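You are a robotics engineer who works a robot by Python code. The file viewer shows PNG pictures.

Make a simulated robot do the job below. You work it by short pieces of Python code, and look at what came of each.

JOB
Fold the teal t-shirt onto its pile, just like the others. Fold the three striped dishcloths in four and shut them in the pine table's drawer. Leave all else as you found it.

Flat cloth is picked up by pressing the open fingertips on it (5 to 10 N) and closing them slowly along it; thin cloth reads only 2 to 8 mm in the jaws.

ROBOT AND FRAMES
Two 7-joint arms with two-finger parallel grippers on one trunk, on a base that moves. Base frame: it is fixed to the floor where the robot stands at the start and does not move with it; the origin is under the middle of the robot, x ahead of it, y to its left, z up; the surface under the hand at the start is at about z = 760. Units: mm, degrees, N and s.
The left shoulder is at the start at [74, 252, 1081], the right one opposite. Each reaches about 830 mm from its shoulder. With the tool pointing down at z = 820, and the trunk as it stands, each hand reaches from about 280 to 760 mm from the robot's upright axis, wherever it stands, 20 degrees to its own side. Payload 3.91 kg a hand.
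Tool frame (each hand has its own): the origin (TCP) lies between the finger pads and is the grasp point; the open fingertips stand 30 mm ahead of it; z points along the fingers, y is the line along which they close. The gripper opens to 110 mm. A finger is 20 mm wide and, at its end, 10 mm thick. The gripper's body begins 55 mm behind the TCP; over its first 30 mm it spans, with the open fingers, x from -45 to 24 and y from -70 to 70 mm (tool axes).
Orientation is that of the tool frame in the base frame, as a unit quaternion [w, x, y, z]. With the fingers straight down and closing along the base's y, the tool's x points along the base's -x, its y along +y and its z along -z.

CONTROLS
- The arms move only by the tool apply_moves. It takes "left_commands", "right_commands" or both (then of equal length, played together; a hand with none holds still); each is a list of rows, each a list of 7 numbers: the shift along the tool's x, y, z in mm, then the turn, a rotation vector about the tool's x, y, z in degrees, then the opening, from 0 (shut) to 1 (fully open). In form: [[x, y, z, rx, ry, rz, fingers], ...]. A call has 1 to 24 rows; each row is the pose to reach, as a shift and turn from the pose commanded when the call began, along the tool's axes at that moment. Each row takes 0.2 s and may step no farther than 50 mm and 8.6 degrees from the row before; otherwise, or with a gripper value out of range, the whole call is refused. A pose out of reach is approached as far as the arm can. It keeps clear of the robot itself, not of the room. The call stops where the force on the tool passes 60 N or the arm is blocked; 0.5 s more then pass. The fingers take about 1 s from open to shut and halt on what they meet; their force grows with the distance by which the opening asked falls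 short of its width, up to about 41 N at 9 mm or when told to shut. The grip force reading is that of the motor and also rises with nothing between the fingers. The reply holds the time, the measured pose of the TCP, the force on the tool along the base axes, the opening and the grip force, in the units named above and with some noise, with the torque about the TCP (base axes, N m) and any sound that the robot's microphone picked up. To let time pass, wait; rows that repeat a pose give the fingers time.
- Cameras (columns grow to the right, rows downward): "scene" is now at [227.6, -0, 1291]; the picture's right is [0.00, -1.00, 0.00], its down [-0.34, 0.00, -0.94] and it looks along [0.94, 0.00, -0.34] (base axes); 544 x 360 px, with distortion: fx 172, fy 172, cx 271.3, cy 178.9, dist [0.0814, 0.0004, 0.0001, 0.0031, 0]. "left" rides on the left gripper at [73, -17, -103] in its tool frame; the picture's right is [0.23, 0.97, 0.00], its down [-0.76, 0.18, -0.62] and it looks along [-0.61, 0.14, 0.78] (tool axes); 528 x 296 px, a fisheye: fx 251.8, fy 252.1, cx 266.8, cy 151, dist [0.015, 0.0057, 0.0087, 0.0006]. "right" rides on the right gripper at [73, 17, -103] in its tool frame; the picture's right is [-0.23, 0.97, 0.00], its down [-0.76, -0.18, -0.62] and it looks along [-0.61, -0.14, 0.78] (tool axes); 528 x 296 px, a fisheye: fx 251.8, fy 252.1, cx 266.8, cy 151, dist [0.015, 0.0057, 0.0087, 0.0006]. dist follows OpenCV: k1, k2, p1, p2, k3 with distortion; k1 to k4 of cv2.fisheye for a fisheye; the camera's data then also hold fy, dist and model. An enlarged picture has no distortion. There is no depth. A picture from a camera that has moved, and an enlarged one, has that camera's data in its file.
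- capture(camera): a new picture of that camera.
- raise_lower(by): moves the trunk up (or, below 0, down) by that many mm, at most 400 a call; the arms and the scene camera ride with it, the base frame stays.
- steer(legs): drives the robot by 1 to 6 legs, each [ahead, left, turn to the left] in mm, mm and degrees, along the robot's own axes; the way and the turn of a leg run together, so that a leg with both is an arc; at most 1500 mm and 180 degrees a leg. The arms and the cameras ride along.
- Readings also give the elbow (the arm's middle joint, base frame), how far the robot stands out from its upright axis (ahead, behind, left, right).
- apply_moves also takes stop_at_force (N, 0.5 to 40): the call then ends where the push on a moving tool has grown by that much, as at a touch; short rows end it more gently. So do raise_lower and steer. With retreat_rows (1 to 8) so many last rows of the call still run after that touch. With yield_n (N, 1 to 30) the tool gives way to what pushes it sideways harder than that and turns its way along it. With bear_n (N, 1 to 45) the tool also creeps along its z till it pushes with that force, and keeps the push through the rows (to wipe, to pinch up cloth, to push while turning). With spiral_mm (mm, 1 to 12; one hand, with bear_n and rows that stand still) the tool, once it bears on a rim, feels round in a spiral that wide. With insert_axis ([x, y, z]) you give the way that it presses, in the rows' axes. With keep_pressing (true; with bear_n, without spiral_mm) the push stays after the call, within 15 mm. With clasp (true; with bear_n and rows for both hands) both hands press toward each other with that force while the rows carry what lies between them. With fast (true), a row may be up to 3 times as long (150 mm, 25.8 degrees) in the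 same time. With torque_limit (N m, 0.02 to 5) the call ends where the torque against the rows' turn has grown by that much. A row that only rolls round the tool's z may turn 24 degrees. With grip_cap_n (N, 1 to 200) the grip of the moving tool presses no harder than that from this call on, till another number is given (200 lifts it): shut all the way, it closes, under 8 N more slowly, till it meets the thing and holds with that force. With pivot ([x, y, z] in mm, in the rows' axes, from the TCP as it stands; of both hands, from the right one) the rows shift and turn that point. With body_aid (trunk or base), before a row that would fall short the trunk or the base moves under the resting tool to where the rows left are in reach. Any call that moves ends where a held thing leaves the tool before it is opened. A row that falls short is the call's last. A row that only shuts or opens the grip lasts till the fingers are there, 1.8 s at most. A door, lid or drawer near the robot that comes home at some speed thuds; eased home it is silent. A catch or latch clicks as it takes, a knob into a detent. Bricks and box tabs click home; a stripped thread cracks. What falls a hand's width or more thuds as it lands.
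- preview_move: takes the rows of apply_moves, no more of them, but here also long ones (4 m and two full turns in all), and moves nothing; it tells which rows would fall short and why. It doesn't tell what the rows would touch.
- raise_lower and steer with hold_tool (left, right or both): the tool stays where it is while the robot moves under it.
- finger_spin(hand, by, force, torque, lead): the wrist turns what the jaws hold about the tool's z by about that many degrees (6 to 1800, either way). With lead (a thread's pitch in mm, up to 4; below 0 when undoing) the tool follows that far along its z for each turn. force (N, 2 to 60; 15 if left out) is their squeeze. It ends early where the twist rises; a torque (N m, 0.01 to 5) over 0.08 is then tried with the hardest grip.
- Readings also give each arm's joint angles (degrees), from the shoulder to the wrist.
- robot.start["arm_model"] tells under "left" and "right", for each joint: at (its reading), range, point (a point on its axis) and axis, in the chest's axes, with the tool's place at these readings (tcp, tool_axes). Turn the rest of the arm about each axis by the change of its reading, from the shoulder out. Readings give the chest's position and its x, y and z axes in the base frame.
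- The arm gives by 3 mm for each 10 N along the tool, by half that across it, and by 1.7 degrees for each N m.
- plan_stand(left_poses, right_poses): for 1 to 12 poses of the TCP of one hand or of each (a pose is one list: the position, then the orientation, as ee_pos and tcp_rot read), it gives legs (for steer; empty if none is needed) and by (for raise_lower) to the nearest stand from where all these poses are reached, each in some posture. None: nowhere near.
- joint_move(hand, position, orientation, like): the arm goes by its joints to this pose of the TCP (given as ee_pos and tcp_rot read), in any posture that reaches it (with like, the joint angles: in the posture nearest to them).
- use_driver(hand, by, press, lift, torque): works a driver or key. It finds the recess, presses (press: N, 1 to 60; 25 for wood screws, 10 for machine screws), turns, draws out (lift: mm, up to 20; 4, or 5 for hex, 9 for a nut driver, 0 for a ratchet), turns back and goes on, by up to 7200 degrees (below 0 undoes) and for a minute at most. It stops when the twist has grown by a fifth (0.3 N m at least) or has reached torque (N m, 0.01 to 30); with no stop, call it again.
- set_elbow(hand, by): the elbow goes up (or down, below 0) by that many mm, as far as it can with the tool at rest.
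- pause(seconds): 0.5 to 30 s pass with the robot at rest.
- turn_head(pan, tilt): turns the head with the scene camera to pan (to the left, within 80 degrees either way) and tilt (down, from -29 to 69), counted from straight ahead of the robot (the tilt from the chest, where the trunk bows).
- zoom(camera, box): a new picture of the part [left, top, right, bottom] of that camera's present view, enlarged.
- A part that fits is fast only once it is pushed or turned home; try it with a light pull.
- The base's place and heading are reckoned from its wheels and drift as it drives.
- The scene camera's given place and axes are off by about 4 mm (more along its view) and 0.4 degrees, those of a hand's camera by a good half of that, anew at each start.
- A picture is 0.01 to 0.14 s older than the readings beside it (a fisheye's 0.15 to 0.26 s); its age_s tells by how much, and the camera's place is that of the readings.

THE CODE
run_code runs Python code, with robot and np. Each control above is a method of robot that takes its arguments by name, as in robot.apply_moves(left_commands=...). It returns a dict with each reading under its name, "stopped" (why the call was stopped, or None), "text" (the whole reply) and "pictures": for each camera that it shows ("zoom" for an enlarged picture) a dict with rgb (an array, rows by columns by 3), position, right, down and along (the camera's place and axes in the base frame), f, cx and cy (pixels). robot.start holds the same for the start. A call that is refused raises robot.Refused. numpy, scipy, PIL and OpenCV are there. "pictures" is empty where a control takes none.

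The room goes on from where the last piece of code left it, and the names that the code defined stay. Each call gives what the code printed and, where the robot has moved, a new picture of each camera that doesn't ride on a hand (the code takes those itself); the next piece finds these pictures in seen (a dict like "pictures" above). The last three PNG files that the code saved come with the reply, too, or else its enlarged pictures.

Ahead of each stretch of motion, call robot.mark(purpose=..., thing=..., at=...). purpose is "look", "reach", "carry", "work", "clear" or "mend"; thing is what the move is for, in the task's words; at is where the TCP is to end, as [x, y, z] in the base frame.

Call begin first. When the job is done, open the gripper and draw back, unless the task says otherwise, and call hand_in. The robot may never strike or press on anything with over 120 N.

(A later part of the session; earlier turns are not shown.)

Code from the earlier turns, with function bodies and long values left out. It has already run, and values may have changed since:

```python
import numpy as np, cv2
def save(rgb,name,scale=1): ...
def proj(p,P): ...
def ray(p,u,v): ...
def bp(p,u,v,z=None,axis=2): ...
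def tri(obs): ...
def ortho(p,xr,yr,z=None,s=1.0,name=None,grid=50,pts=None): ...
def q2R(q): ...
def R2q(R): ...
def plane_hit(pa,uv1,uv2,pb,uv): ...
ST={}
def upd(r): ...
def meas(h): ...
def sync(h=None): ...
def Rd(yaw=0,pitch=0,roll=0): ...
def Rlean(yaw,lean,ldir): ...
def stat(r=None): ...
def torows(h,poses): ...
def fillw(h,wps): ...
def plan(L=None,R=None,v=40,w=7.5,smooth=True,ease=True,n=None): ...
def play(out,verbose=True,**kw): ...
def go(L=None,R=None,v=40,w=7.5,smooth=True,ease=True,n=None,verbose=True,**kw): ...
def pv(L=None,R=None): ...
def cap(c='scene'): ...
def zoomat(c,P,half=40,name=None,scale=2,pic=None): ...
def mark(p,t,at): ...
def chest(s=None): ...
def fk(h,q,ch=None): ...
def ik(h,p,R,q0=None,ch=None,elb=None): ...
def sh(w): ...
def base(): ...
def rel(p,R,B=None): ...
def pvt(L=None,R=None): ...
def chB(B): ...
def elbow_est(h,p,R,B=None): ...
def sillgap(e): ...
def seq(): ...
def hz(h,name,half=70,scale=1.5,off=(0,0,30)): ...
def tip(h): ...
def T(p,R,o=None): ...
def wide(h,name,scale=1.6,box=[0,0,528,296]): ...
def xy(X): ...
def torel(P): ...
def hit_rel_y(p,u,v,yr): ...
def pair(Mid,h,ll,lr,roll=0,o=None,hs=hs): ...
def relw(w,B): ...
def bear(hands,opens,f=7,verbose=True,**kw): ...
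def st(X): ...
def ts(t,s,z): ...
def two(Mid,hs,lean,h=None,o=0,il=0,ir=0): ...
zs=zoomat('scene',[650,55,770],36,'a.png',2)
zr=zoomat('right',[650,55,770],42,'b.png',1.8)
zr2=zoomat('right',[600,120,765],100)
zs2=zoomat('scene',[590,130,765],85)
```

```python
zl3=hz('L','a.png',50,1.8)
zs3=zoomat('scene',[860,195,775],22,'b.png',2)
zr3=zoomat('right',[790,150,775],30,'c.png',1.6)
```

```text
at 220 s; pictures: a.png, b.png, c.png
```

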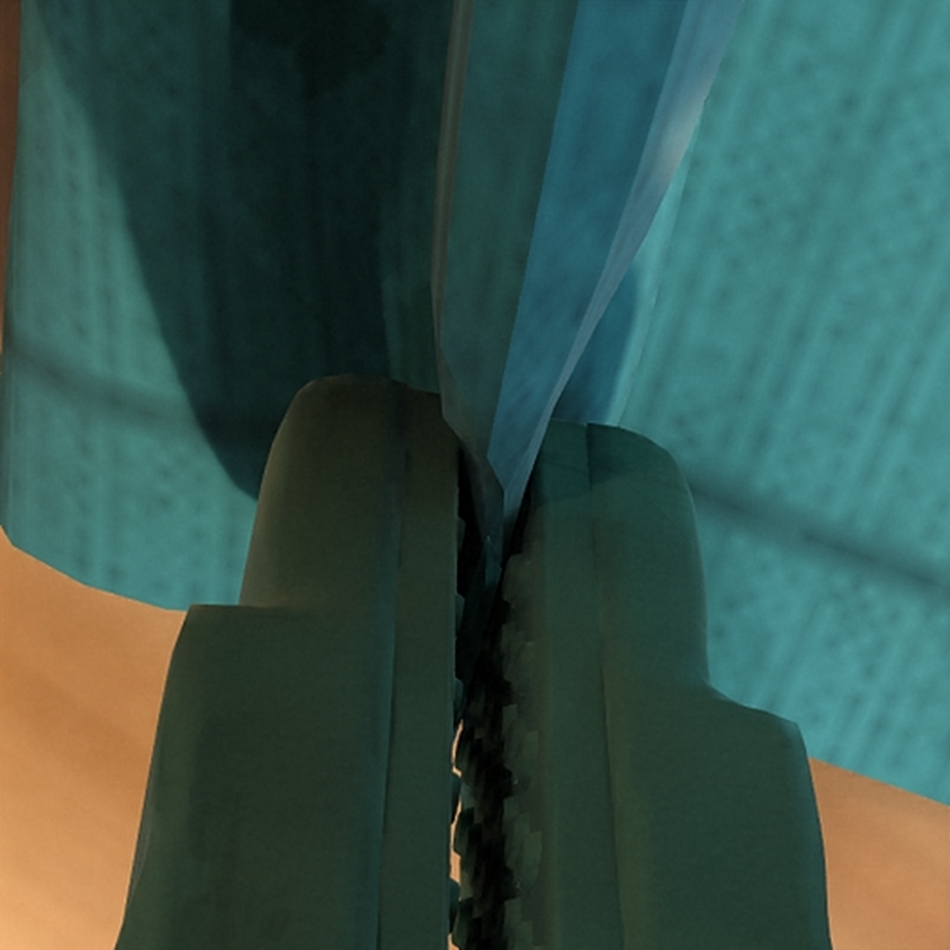

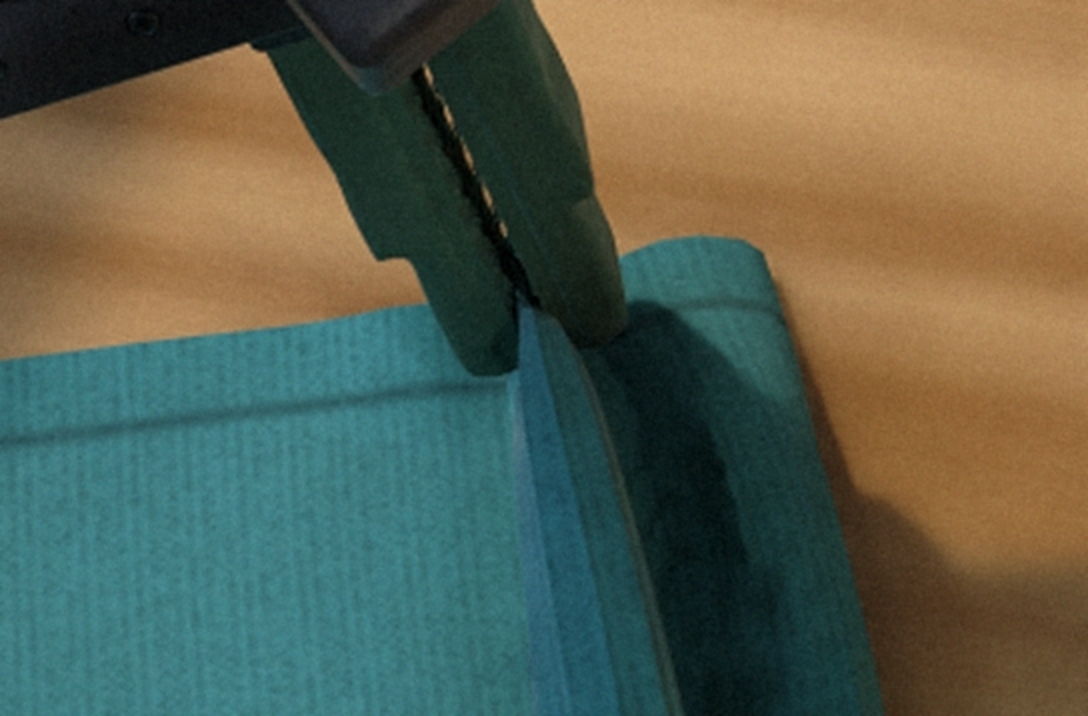

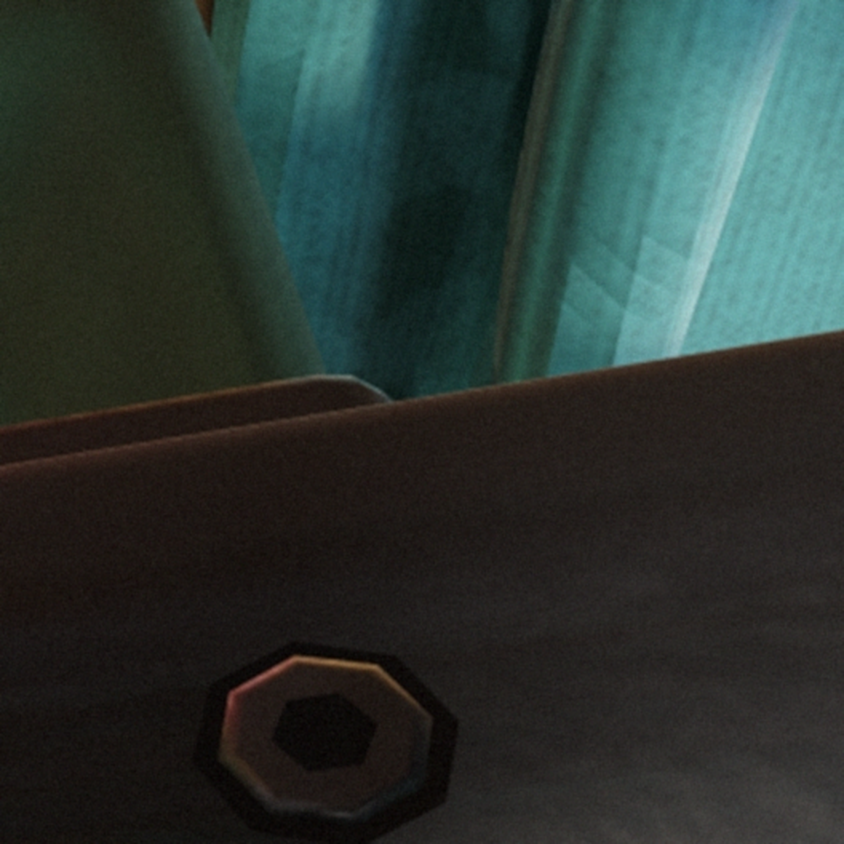

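```python
hd=26.2;a=np.array([np.cos(np.radians(hd)),np.sin(np.radians(hd)),0]);n=np.array([-a[1],a[0],0])
N0=np.array([522,57,0.])-18*a   # material t=0 on the centre line
def S(t,s,z): return N0+t*a+s*n+[0,0,z]
def St(P): d=np.asarray(P,float)-N0;return np.array([d@a,d@n,P[2]]).round(1)
print(St(tip('L')),St([687,47,779]),St([802,362,765]),St([600,262,765]))
Rg=Rlean(56,35,146)
G=np.array([684,52,779.])
pre=T(G-38*Rg.apply([0,0,1])+[0,0,8],Rg,0.30)
print(pvt(R=[pre,T(G,Rg)]))
mark('reach','teal t-shirt cuff',T(G,Rg)[0])
go(R=[pre],v=35)
zr4=zoomat('right',[685,45,778],60,'a.png',1.8)
zs4=zoomat('scene',[680,40,778],30,'b.png',2)
```

```text
[385.8 -19.8 784.9] [161.6 -81.8 779. ] [403.9 150.  765. ] [178.5 149.5 765. ]
every row is in reach
L [859.8 207.9 808.2] z [ 0.05 -0.21 -0.98] y [-0.47  0.86 -0.21] F [-0.4, -0.1, 0.7] gap 3.0 41.4 elb [575.0, 386.1, 1017.0] J [108, 21, -84, 69, 87, -77, 59]
R [714.8  31.5 839.8] z [-0.48  0.32 -0.82] y [-0.68  0.46  0.58] F [-0.6, -1.2, -0.6] gap 33.6 0.1 elb [760.9, -332.0, 1041.1] J [113, 31, -95, 101, -65, 65, -158]
t 221.7 base [295.9, -49.6, 15.7] out [660.0, 310.0, 410.0, 460.0] trunk [-347.0, 167.0] chest [349.9, -35.1, 1094.1] head [0.0, 51.9]
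at 222 s; pictures: scene, a.png, b.png
```

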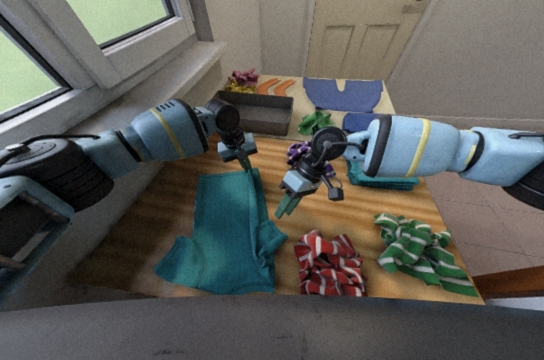

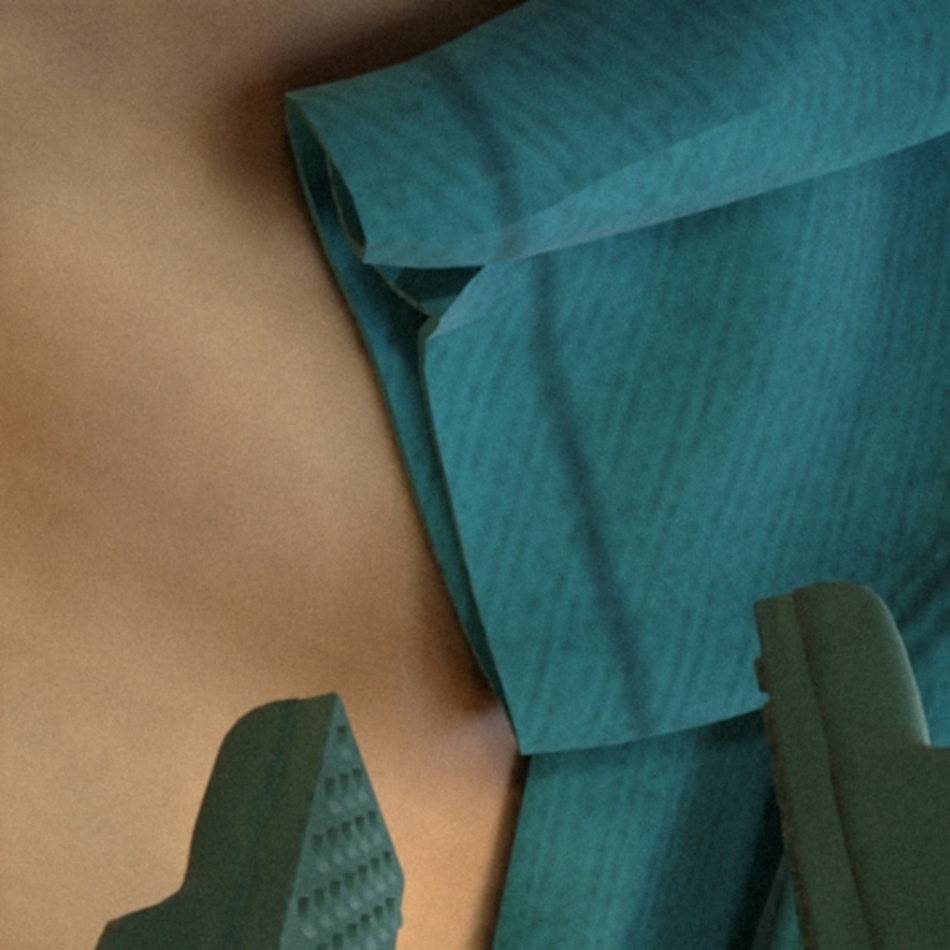

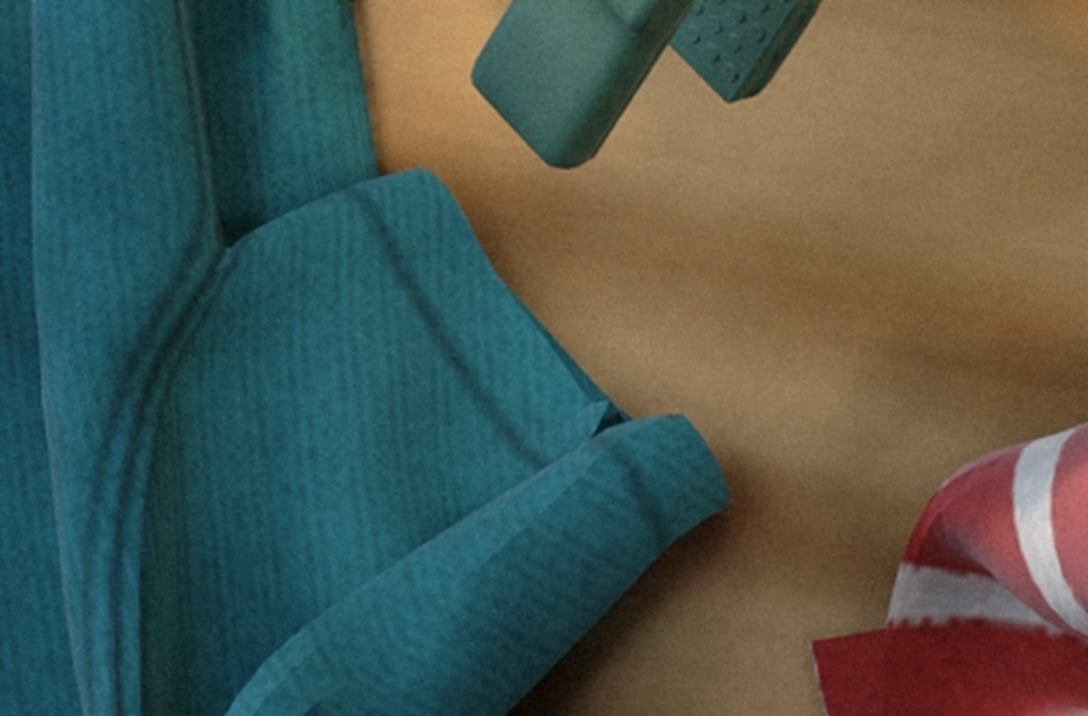

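```python
for nm,u1,u2,u3 in [('cuff low',(290,940),(523,753),(424,168)),('cuff pleat',(170,650),(428,338),(606,402)),('strip outer',(20,502),(288,95),(729,500)),('strip inner',(92,632),(366,260),(680,415))]:
    X,e=tri([(zr,u1[0]/1.8,u1[1]/1.8),(zr4,u2[0]/1.8,u2[1]/1.8)]);X2,e2=tri([(zs4,u3[0]/2,u3[1]/2),(zr4,u2[0]/1.8,u2[1]/1.8)]);print(nm,X.round(1),e,X2.round(1),e2)
pR,RR=meas('R')
for nm,P in [('in tip',pR+RR.apply([0,16.8,30])),('out tip',pR+RR.apply([0,-16.8,30]))]:
    for dx in (-10,10):
        Q=P+RR.apply([dx,0,0]);print(nm,dx,Q.round(1),(proj(zs4,Q)*2).round(),(proj(zr4,Q)*1.8).round())
```

```text
cuff low [702.2  71.  769.8] [0.1, 0.1] [703.8  64.8 779.5] [1.4, 1.4]
cuff pleat [673.   34.4 768.4] [0.4, 0.4] [675.8  28.4 779.2] [0.3, 0.3]
strip outer [664.1  10.6 765.1] [0.0, 0.0] [667.4   7.  775.8] [0.6, 0.6]
strip inner [672.5  21.9 773. ] [0.1, 0.1] [675.3  17.1 783.4] [0.3, 0.3]
in tip -10 [694.7  57.2 825. ] [461. 111.] [800. 794.]
in tip 10 [683.5  40.6 825. ] [552. 210.] [763. 587.]
out tip -10 [717.4  41.8 805.6] [595.  62.] [435. 865.]
out tip 10 [706.2  25.3 805.6] [684. 155.] [369. 671.]
at 222 s; pictures: none, as the robot has not moved
```

```python
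Xf,e=tri([(zs4,728/2,100/2),(zr4,335/1.8,693/1.8)]);print('finger corner',Xf.round(1),e)
o,d=ray(zr4,335/1.8,693/1.8);Q=pR+RR.apply([10,-16.8,29]);Qf=o+d*((Q-o)@d);print(Qf.round(1));du=np.array([728,100])-proj(zs4,Qf)*2;print(du)
for nm,u2,u3 in [('cuff low',(523,753),(424,168)),('cuff pleat',(428,338),(606,402)),('strip outer',(288,95),(729,500)),('strip inner',(366,260),(680,415))]:
    X2,e2=tri([(zs4,(u3[0]-du[0])/2,(u3[1]-du[1])/2),(zr4,u2[0]/1.8,u2[1]/1.8)]);print(nm,X2.round(1),e2)
```

```text
finger corner [710.7  19.4 815. ] [1.7, 1.7]
[709.3  23.6 805.6]
[ 29.33708535 -39.19961005]
cuff low [701.9  69.9 770.5] [0.6, 0.6]
cuff pleat [673.   32.6 769.6] [0.7, 0.7]
strip outer [664.3  10.4 765.7] [0.1, 0.1]
strip inner [672.5  20.9 773.7] [0.6, 0.6]
at 222 s; pictures: none, as the robot has not moved
```

```python
Rg=Rlean(52,10,142)
ax=np.array([np.cos(np.radians(142)),np.sin(np.radians(142)),0])
G=np.array([686.5,50,774.])+3*ax
mark('reach','teal t-shirt cuff',T(G,Rg)[0])
go(R=[T(G+[5,-4,16],Rlean(53,16,143),0.27),T(G,Rg,0.25)],v=20,verbose=False)
mark('work','pinch the t-shirt cuff',T(G,Rg)[0])
bear('R',[.25]*4+[.19,.13,.07,0,0],4.5)
print(tip('R'))
z=hz('R','a.png',55,1.8)
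z=zoomat('scene',[680,45,775],30,'b.png',2)
```

```text
L [859.6 207.7 808.1] z [ 0.05 -0.21 -0.98] y [-0.47  0.86 -0.21] F [-0.1, -0.1, 0.6] gap 3.0 41.2 elb [575.0, 386.9, 1016.0] J [108, 21, -84, 69, 87, -77, 59]
R [687.1  49.8 792.1] z [-0.13  0.11 -0.99] y [-0.77  0.61  0.17] F [-0.5, -1.1, 5.1] gap 1.8 29.3 elb [769.0, -257.9, 1074.1] J [121, 18, -108, 108, -89, 64, -127]
t 226.1 base [295.9, -49.6, 15.7] out [660.0, 310.0, 410.0, 400.0] trunk [-347.0, 167.0] chest [350.1, -35.0, 1092.7] head [0.0, 51.9]
[683.49868153  52.65832735 765.49435267]
at 226 s; pictures: scene, a.png, b.png
```

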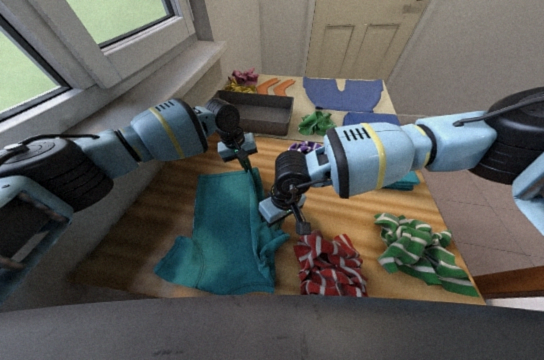

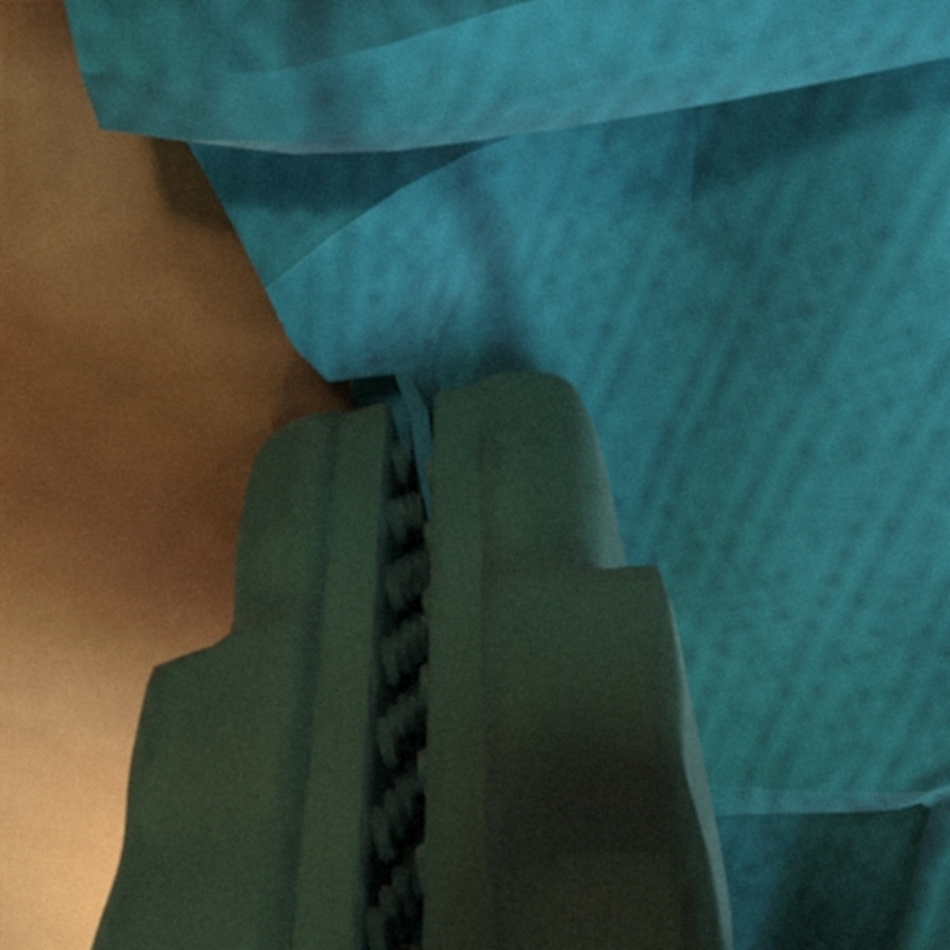

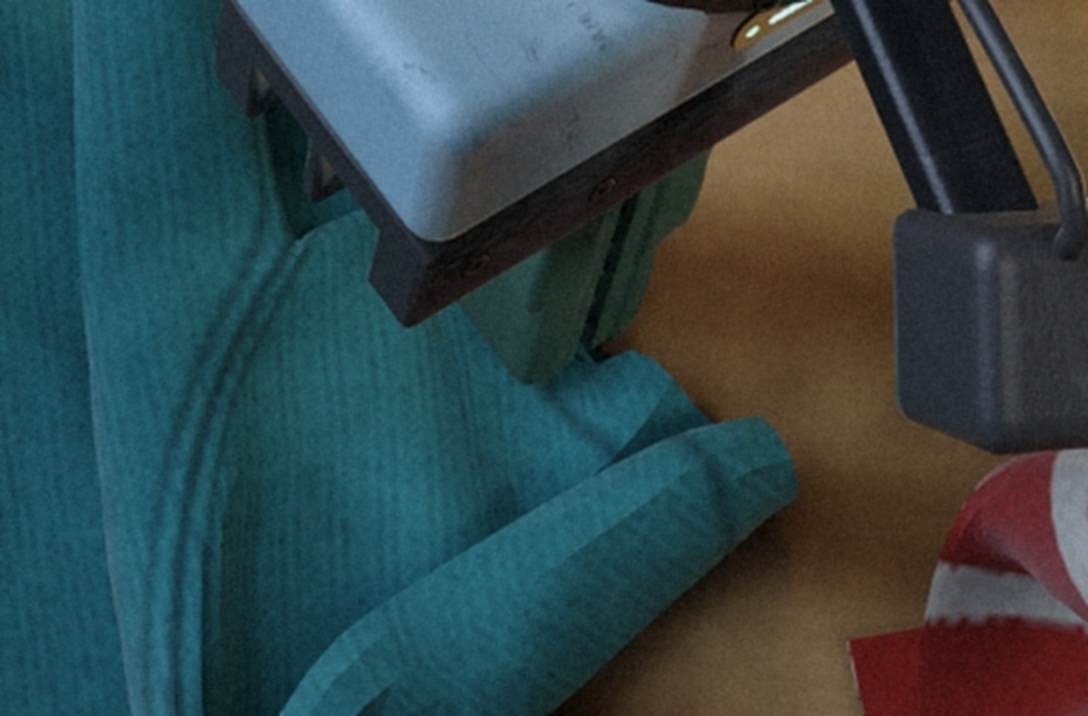

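```python
L1=T(S(386,-50,805),Rd(27,-3,-4),0);L2=T(S(386,-86,817),Rd(27,-3,4),0)
R1=T(S(160,-92,825),Rlean(42,8,130),0);R2=T(S(158,-92,876),Rlean(30,5,120),0)
L3=T(S(386,-55,812),Rd(27,-3,-4),0);L4=T(S(386,-32,784),Rd(27,-3,-14),0)
R3=T(S(160,-15,858),Rd(14,0,-2),0);R4=T(S(162,26,788),Rd(0,0,-10),0)
print(pvt(L=[L1,L2,L3,L4],R=[R1,R2,R3,R4]))
mark('work','fold the t-shirt side over',R4[0])
go(L=[L1,L2],R=[R1,R2],v=22)
zz=zoomat('scene',[700,130,790],85,'a.png',2)
wide('R','b.png');wide('L','c.png')
```

```text
every row is in reach
L [893.3 141.3 840.5] z [-0.07  0.03 -1.  ] y [-0.45  0.89  0.06] F [-0.4, -0.1, -0.3] gap 3.0 40.6 elb [627.0, 263.1, 1050.8] J [115, -2, -90, 43, 86, -91, 57]
R [689.6  34.3 900.9] z [-0.05  0.08 -1.  ] y [-0.5   0.86  0.09] F [0.0, -0.6, -0.2] gap 1.8 28.5 elb [763.0, -276.0, 1149.0] J [134, 21, -102, 115, -80, 73, -102]
t 227.9 base [295.9, -49.6, 15.7] out [690.0, 310.0, 310.0, 410.0] trunk [-347.0, 167.0] chest [350.8, -34.8, 1091.7] head [0.0, 51.9]
at 228 s; pictures: scene, a.png, b.png, c.png
```

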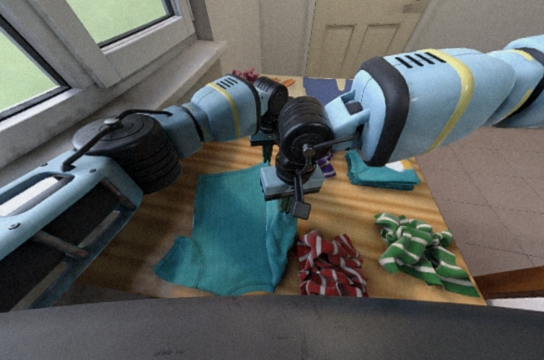

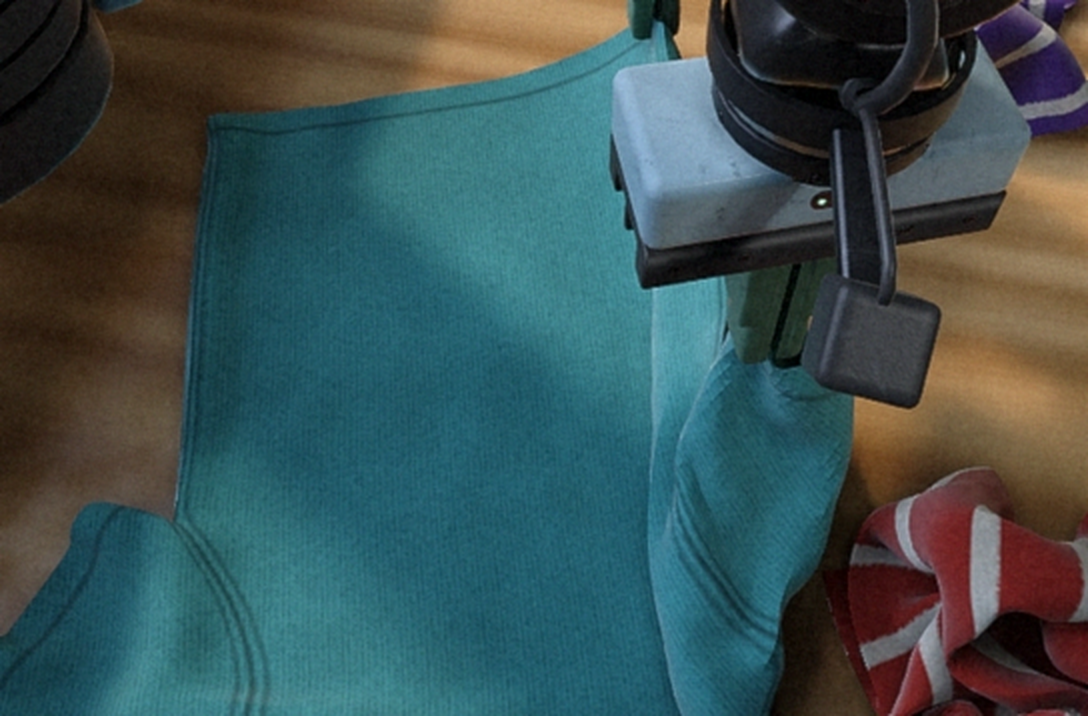

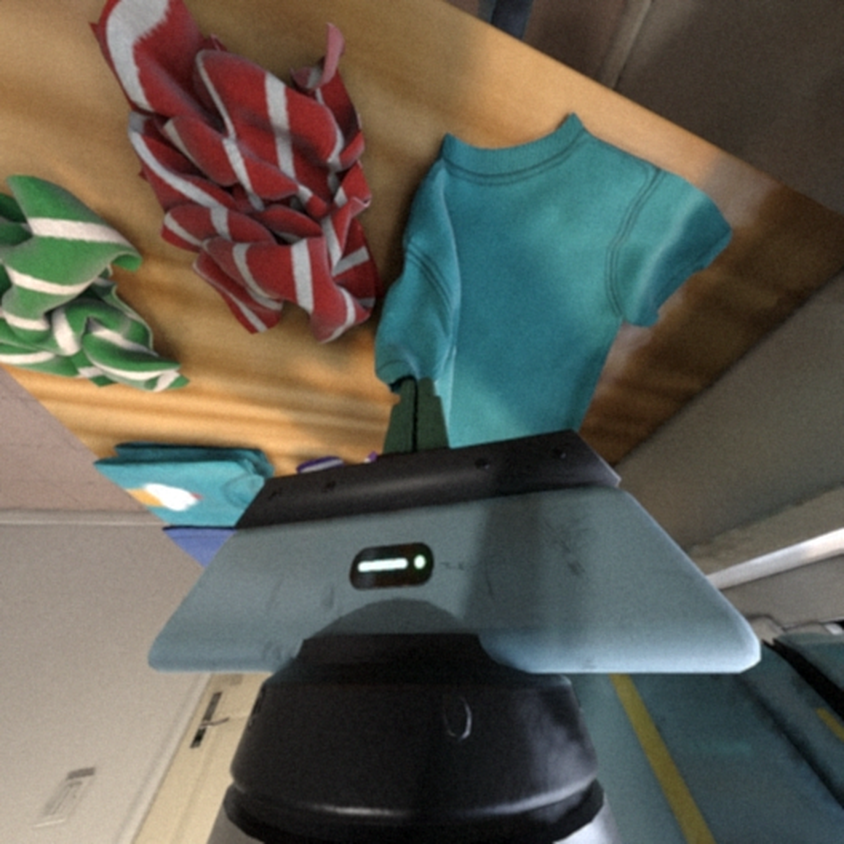

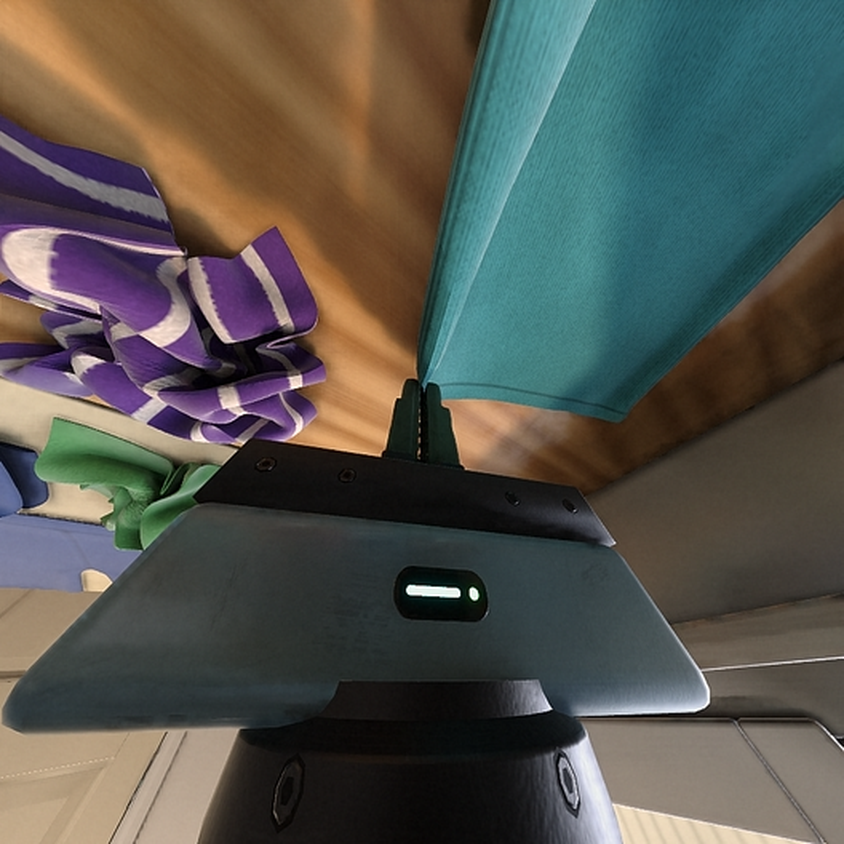

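```python
for nm,u in [('hem corner',(208,115)),('armpit',(175,520)),('cuff low',(95,503))]:
    P=bp(zz,u[0]/2,u[1]/2,765);print(nm,P.round(1),St(P))
print(St(tip('L')),St(tip('R')),np.linalg.norm(tip('L')-bp(zz,104,57.5,765)))
zr2=zoomat('right',[600,100,765],120)
ortho(zr2,(440,800),(-60,380),765,2.2,'o.png',pts=[S(t,s,0) for t in (0,50,100,150,200) for s in (-80,0,80)])
zq=zoomat('right',[640,30,820],70,'a.png',1.8)
zq2=zoomat('scene',[640,40,810],40,'b.png',2)
```

```text
hem corner [804.  366.7 765. ] [407.7 153.4 765. ]
armpit [599.9 262.4 765. ] [178.6 149.9 765. ]
cuff low [597.  299.7 765. ] [192.5 184.7 765. ]
[386. -86. 817.] [158. -92. 876.] 245.97960318460517
at 228 s; pictures: o.png, a.png, b.png
```

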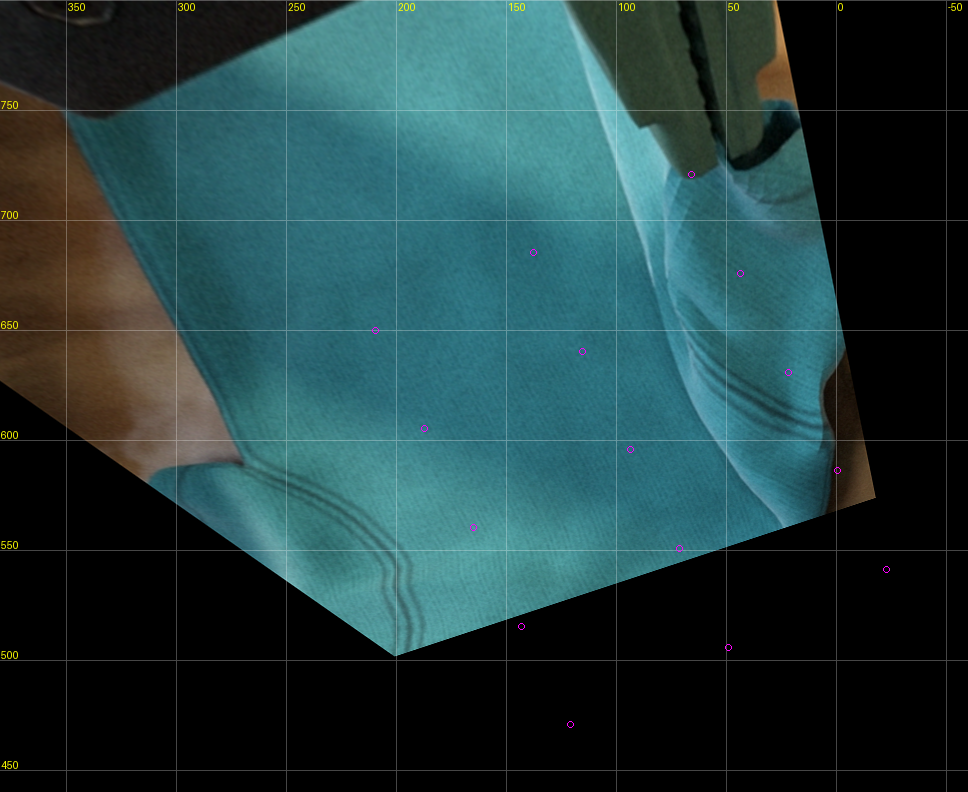

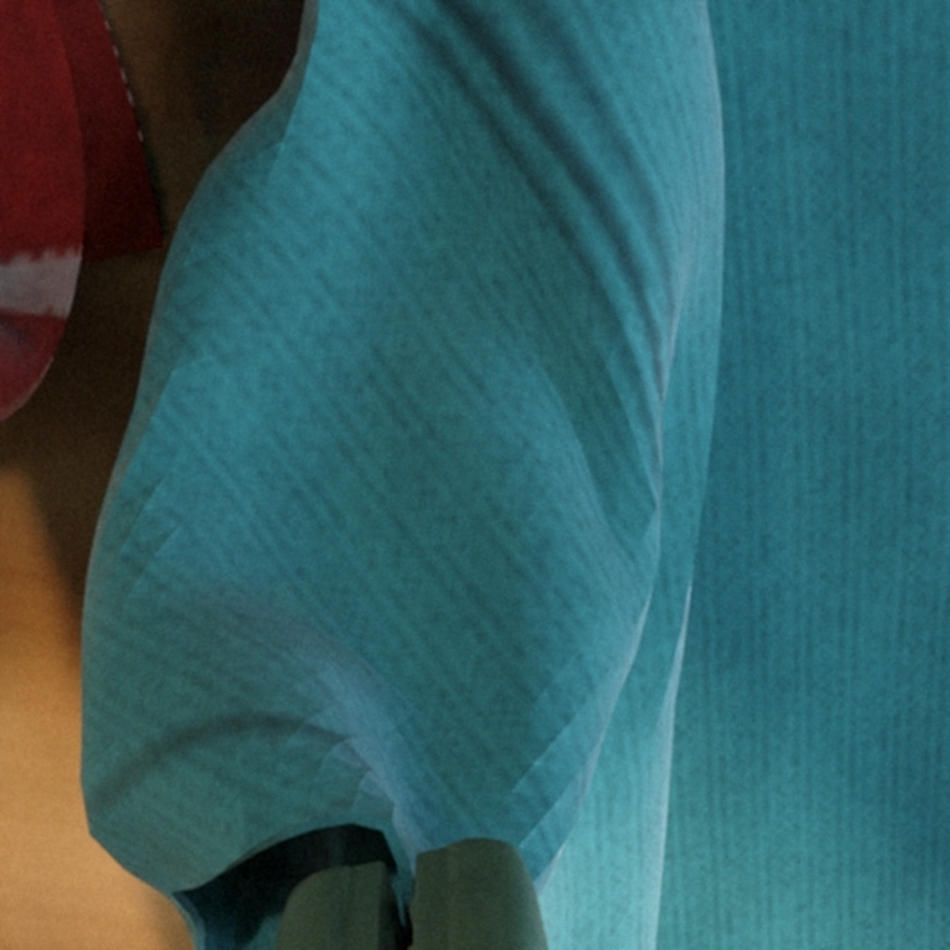

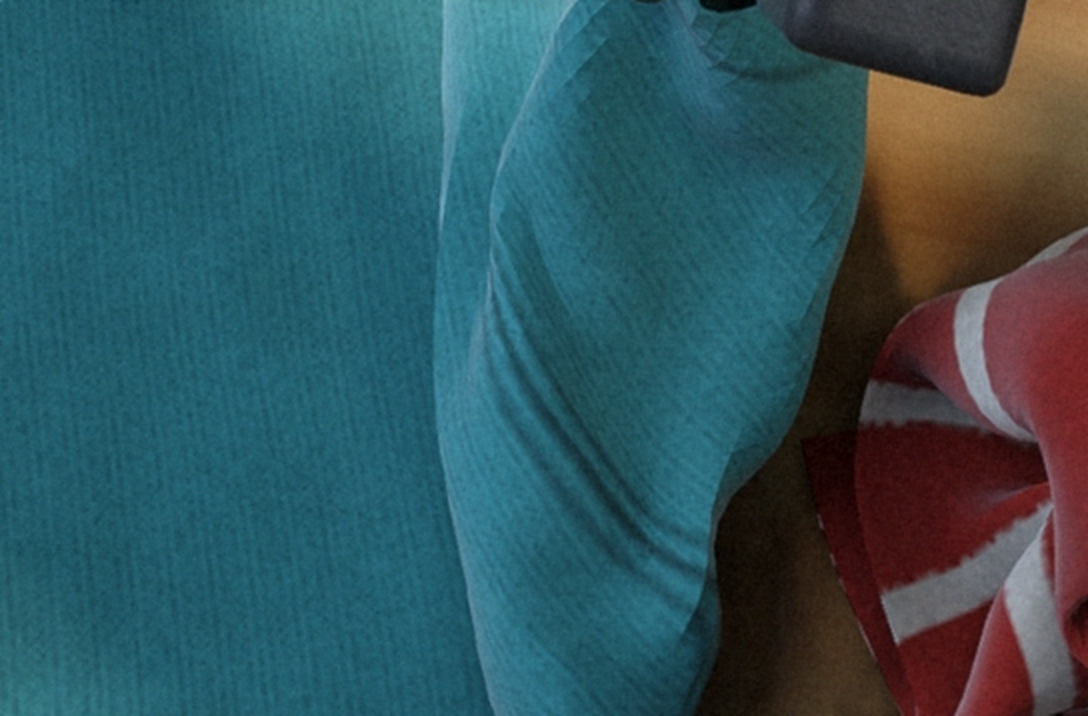

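```python
L3=T(S(388,-72,803),Rd(27,-3,-14),0);L4=T(S(390,-56,782),Rd(27,-3,-32),0)
R3=T(S(158,-22,866),Rd(16,0,-3),0);R4=T(S(162,26,790),Rd(2,0,-14),0)
print(pvt(L=[L3,L4],R=[R3,R4]))
e,d=elbow_est('L',L4[0],L4[1]);print(e,d,sillgap(e))
q,ep,ea,el=ik('L',L4[0],L4[1]);print(q.round(),el.round(),sillgap(el))
```

```text
every row is in reach
[ 563.43750917  406.28569261 1020.32595718] 554.5496353364284 66.62200368446142
[101.  25. -76.  72.  93. -65.  52.] [554. 401. 980.] 40.246551560887966
at 228 s; pictures: scene
```

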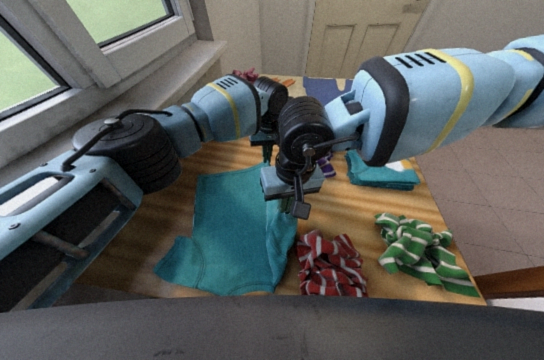

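```python
for pit in (-8,-12,-16,-20):
  for ro in (-26,-32):
    L4=T(S(390,-56,783),Rd(27,pit,ro),0)
    e,d=elbow_est('L',L4[0],L4[1]);q,ep,ea,el=ik('L',L4[0],L4[1]);print(pit,ro,e.round(),round(d),round(sillgap(e)),q.round(),el.round(),round(sillgap(el)),pvt(L=[L4]))
```

```text
-8 -26 [ 581.  382. 1026.] 575 86 [104.  20. -77.  64.  95. -73.  52.] [574. 379. 992.] 68 every row is in reach
-8 -32 [ 570.  396. 1020.] 569 72 [101.  22. -74.  66.  97. -69.  50.] [562. 391. 980.] 50 every row is in reach
-12 -26 [ 587.  371. 1025.] 588 94 [104.  18. -76.  58.  98. -76.  49.] [580. 368. 992.] 78 every row is in reach
-12 -32 [ 576.  387. 1019.] 582 78 [101.  20. -73.  61.  99. -72.  48.] [568. 382. 980.] 60 every row is in reach
-16 -26 [ 593.  359. 1023.] 601 103 [104.  15. -75.  52. 100. -80.  47.] [587. 356. 992.] 90 every row is in reach
-16 -32 [ 583.  376. 1018.] 594 85 [101.  18. -73.  56. 102. -76.  46.] [575. 371. 980.] 71 every row is in reach
-20 -26 [ 600.  343. 1021.] 614 116 [104.  12. -74.  45. 102. -83.  44.] [594. 341. 994.] 106 every row is in reach
-20 -32 [ 589.  363. 1016.] 606 95 [102.  16. -72.  50. 104. -80.  44.] [582. 358. 981.] 84 every row is in reach
at 228 s; pictures: scene
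```

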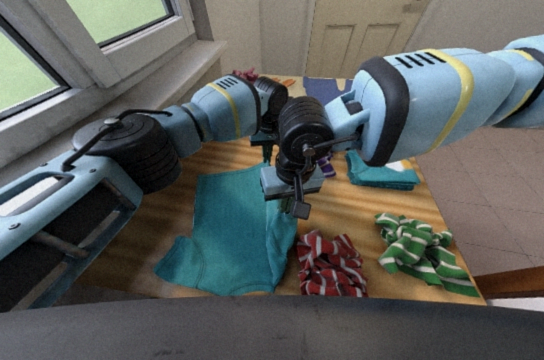

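```python
print(St(tip('L')),St(tip('R')),ST['clock'])
L3=T(S(388,-72,803),Rd(27,-8,-11),0);L4=T(S(390,-55,783),Rd(27,-15,-26),0)
R3=T(S(158,-22,866),Rd(16,0,-3),0);R4=T(S(162,26,790),Rd(2,0,-14),0)
print(pvt(L=[L3,L4],R=[R3,R4]))
mark('work','fold the t-shirt side over',R4[0])
go(L=[L3,L4],R=[R3,R4],v=24)
print(sillgap(np.array(ST['left_elbow'])))
zz=zoomat('scene',[690,140,770],100,'a.png',2)
wide('R','b.png');wide('L','c.png')
```

```text
[386. -86. 817.] [158. -92. 876.] 227.9
every row is in reach
L [881.1 185.8 803.3] z [-0.01 -0.5  -0.87] y [-0.51  0.75 -0.43] F [0.0, -0.5, 1.3] gap 3.0 41.7 elb [585.0, 357.9, 993.0] J [104, 15, -76, 52, 100, -78, 46]
R [638.5 150.5 814.8] z [ 0.01 -0.24 -0.97] y [-0.04  0.97 -0.24] F [0.1, -0.4, 0.3] gap 1.8 28.8 elb [710.1, -83.0, 1108.9] J [127, -13, -111, 83, -76, 81, -72]
t 230.6 base [295.9, -49.6, 15.7] out [710.0, 310.0, 390.0, 320.0] trunk [-347.0, 167.0] chest [350.3, -34.7, 1092.7] head [0.0, 51.9]
88.25370757084373
at 231 s; pictures: scene, a.png, b.png, c.png
```

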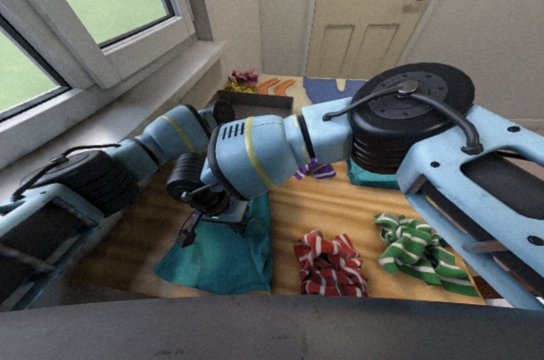

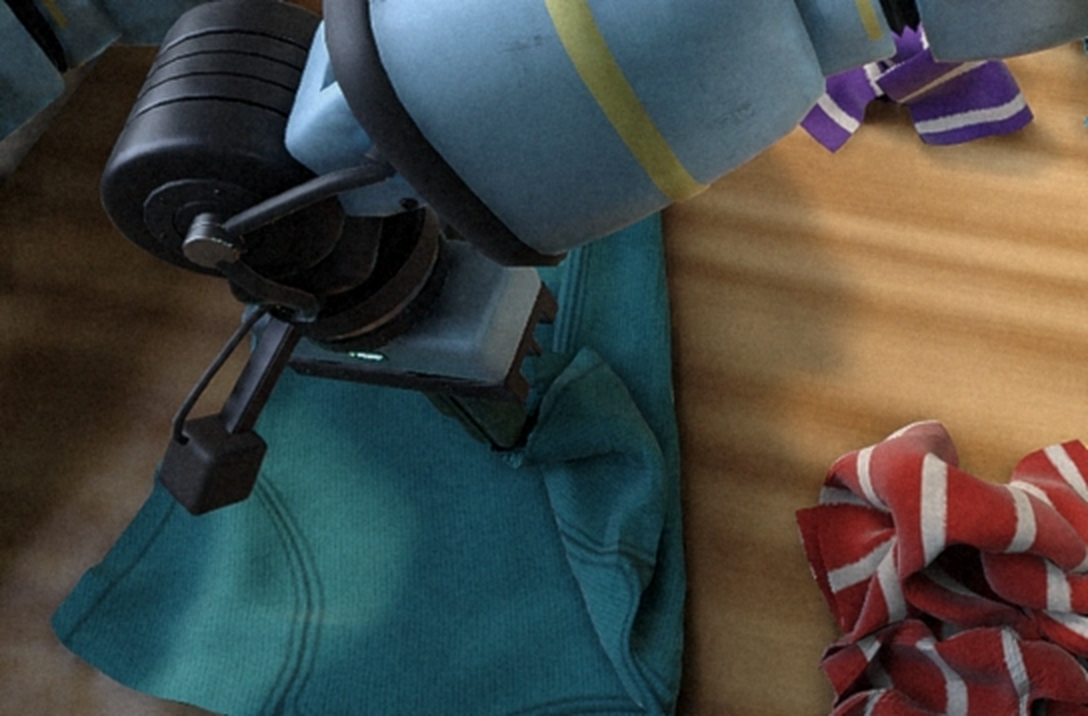

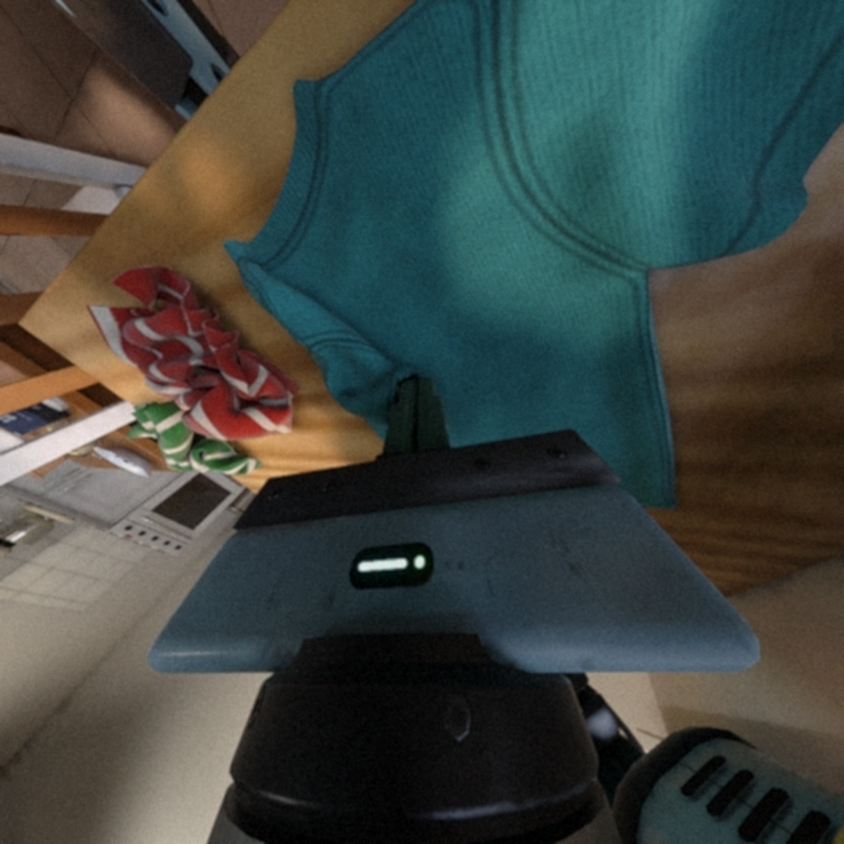

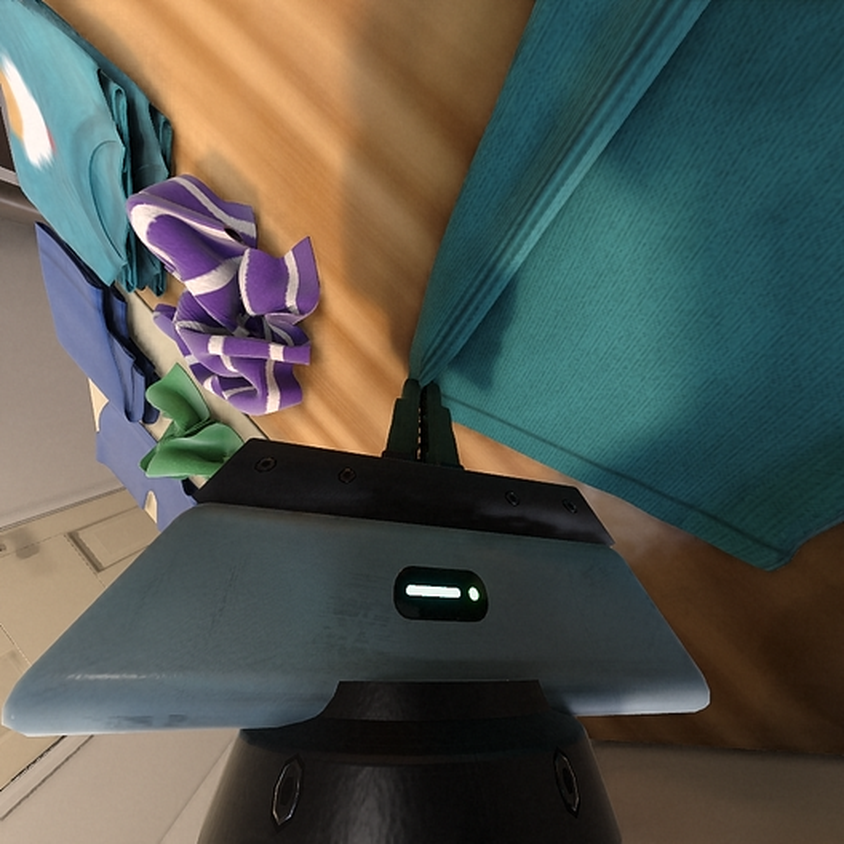

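```python
zz=zoomat('scene',[680,100,770],75)
ortho(zz,(480,950),(-60,300),768,2.2,'o.png',pts=[S(t,s,768) for t in range(0,401,50) for s in (-80,0,80)])
zs5=zoomat('scene',[625,85,775],34,'a.png',2)
zr5=zoomat('right',[620,90,775],70,'b.png',1.8)
```

```text
at 231 s; pictures: o.png, a.png, b.png
```

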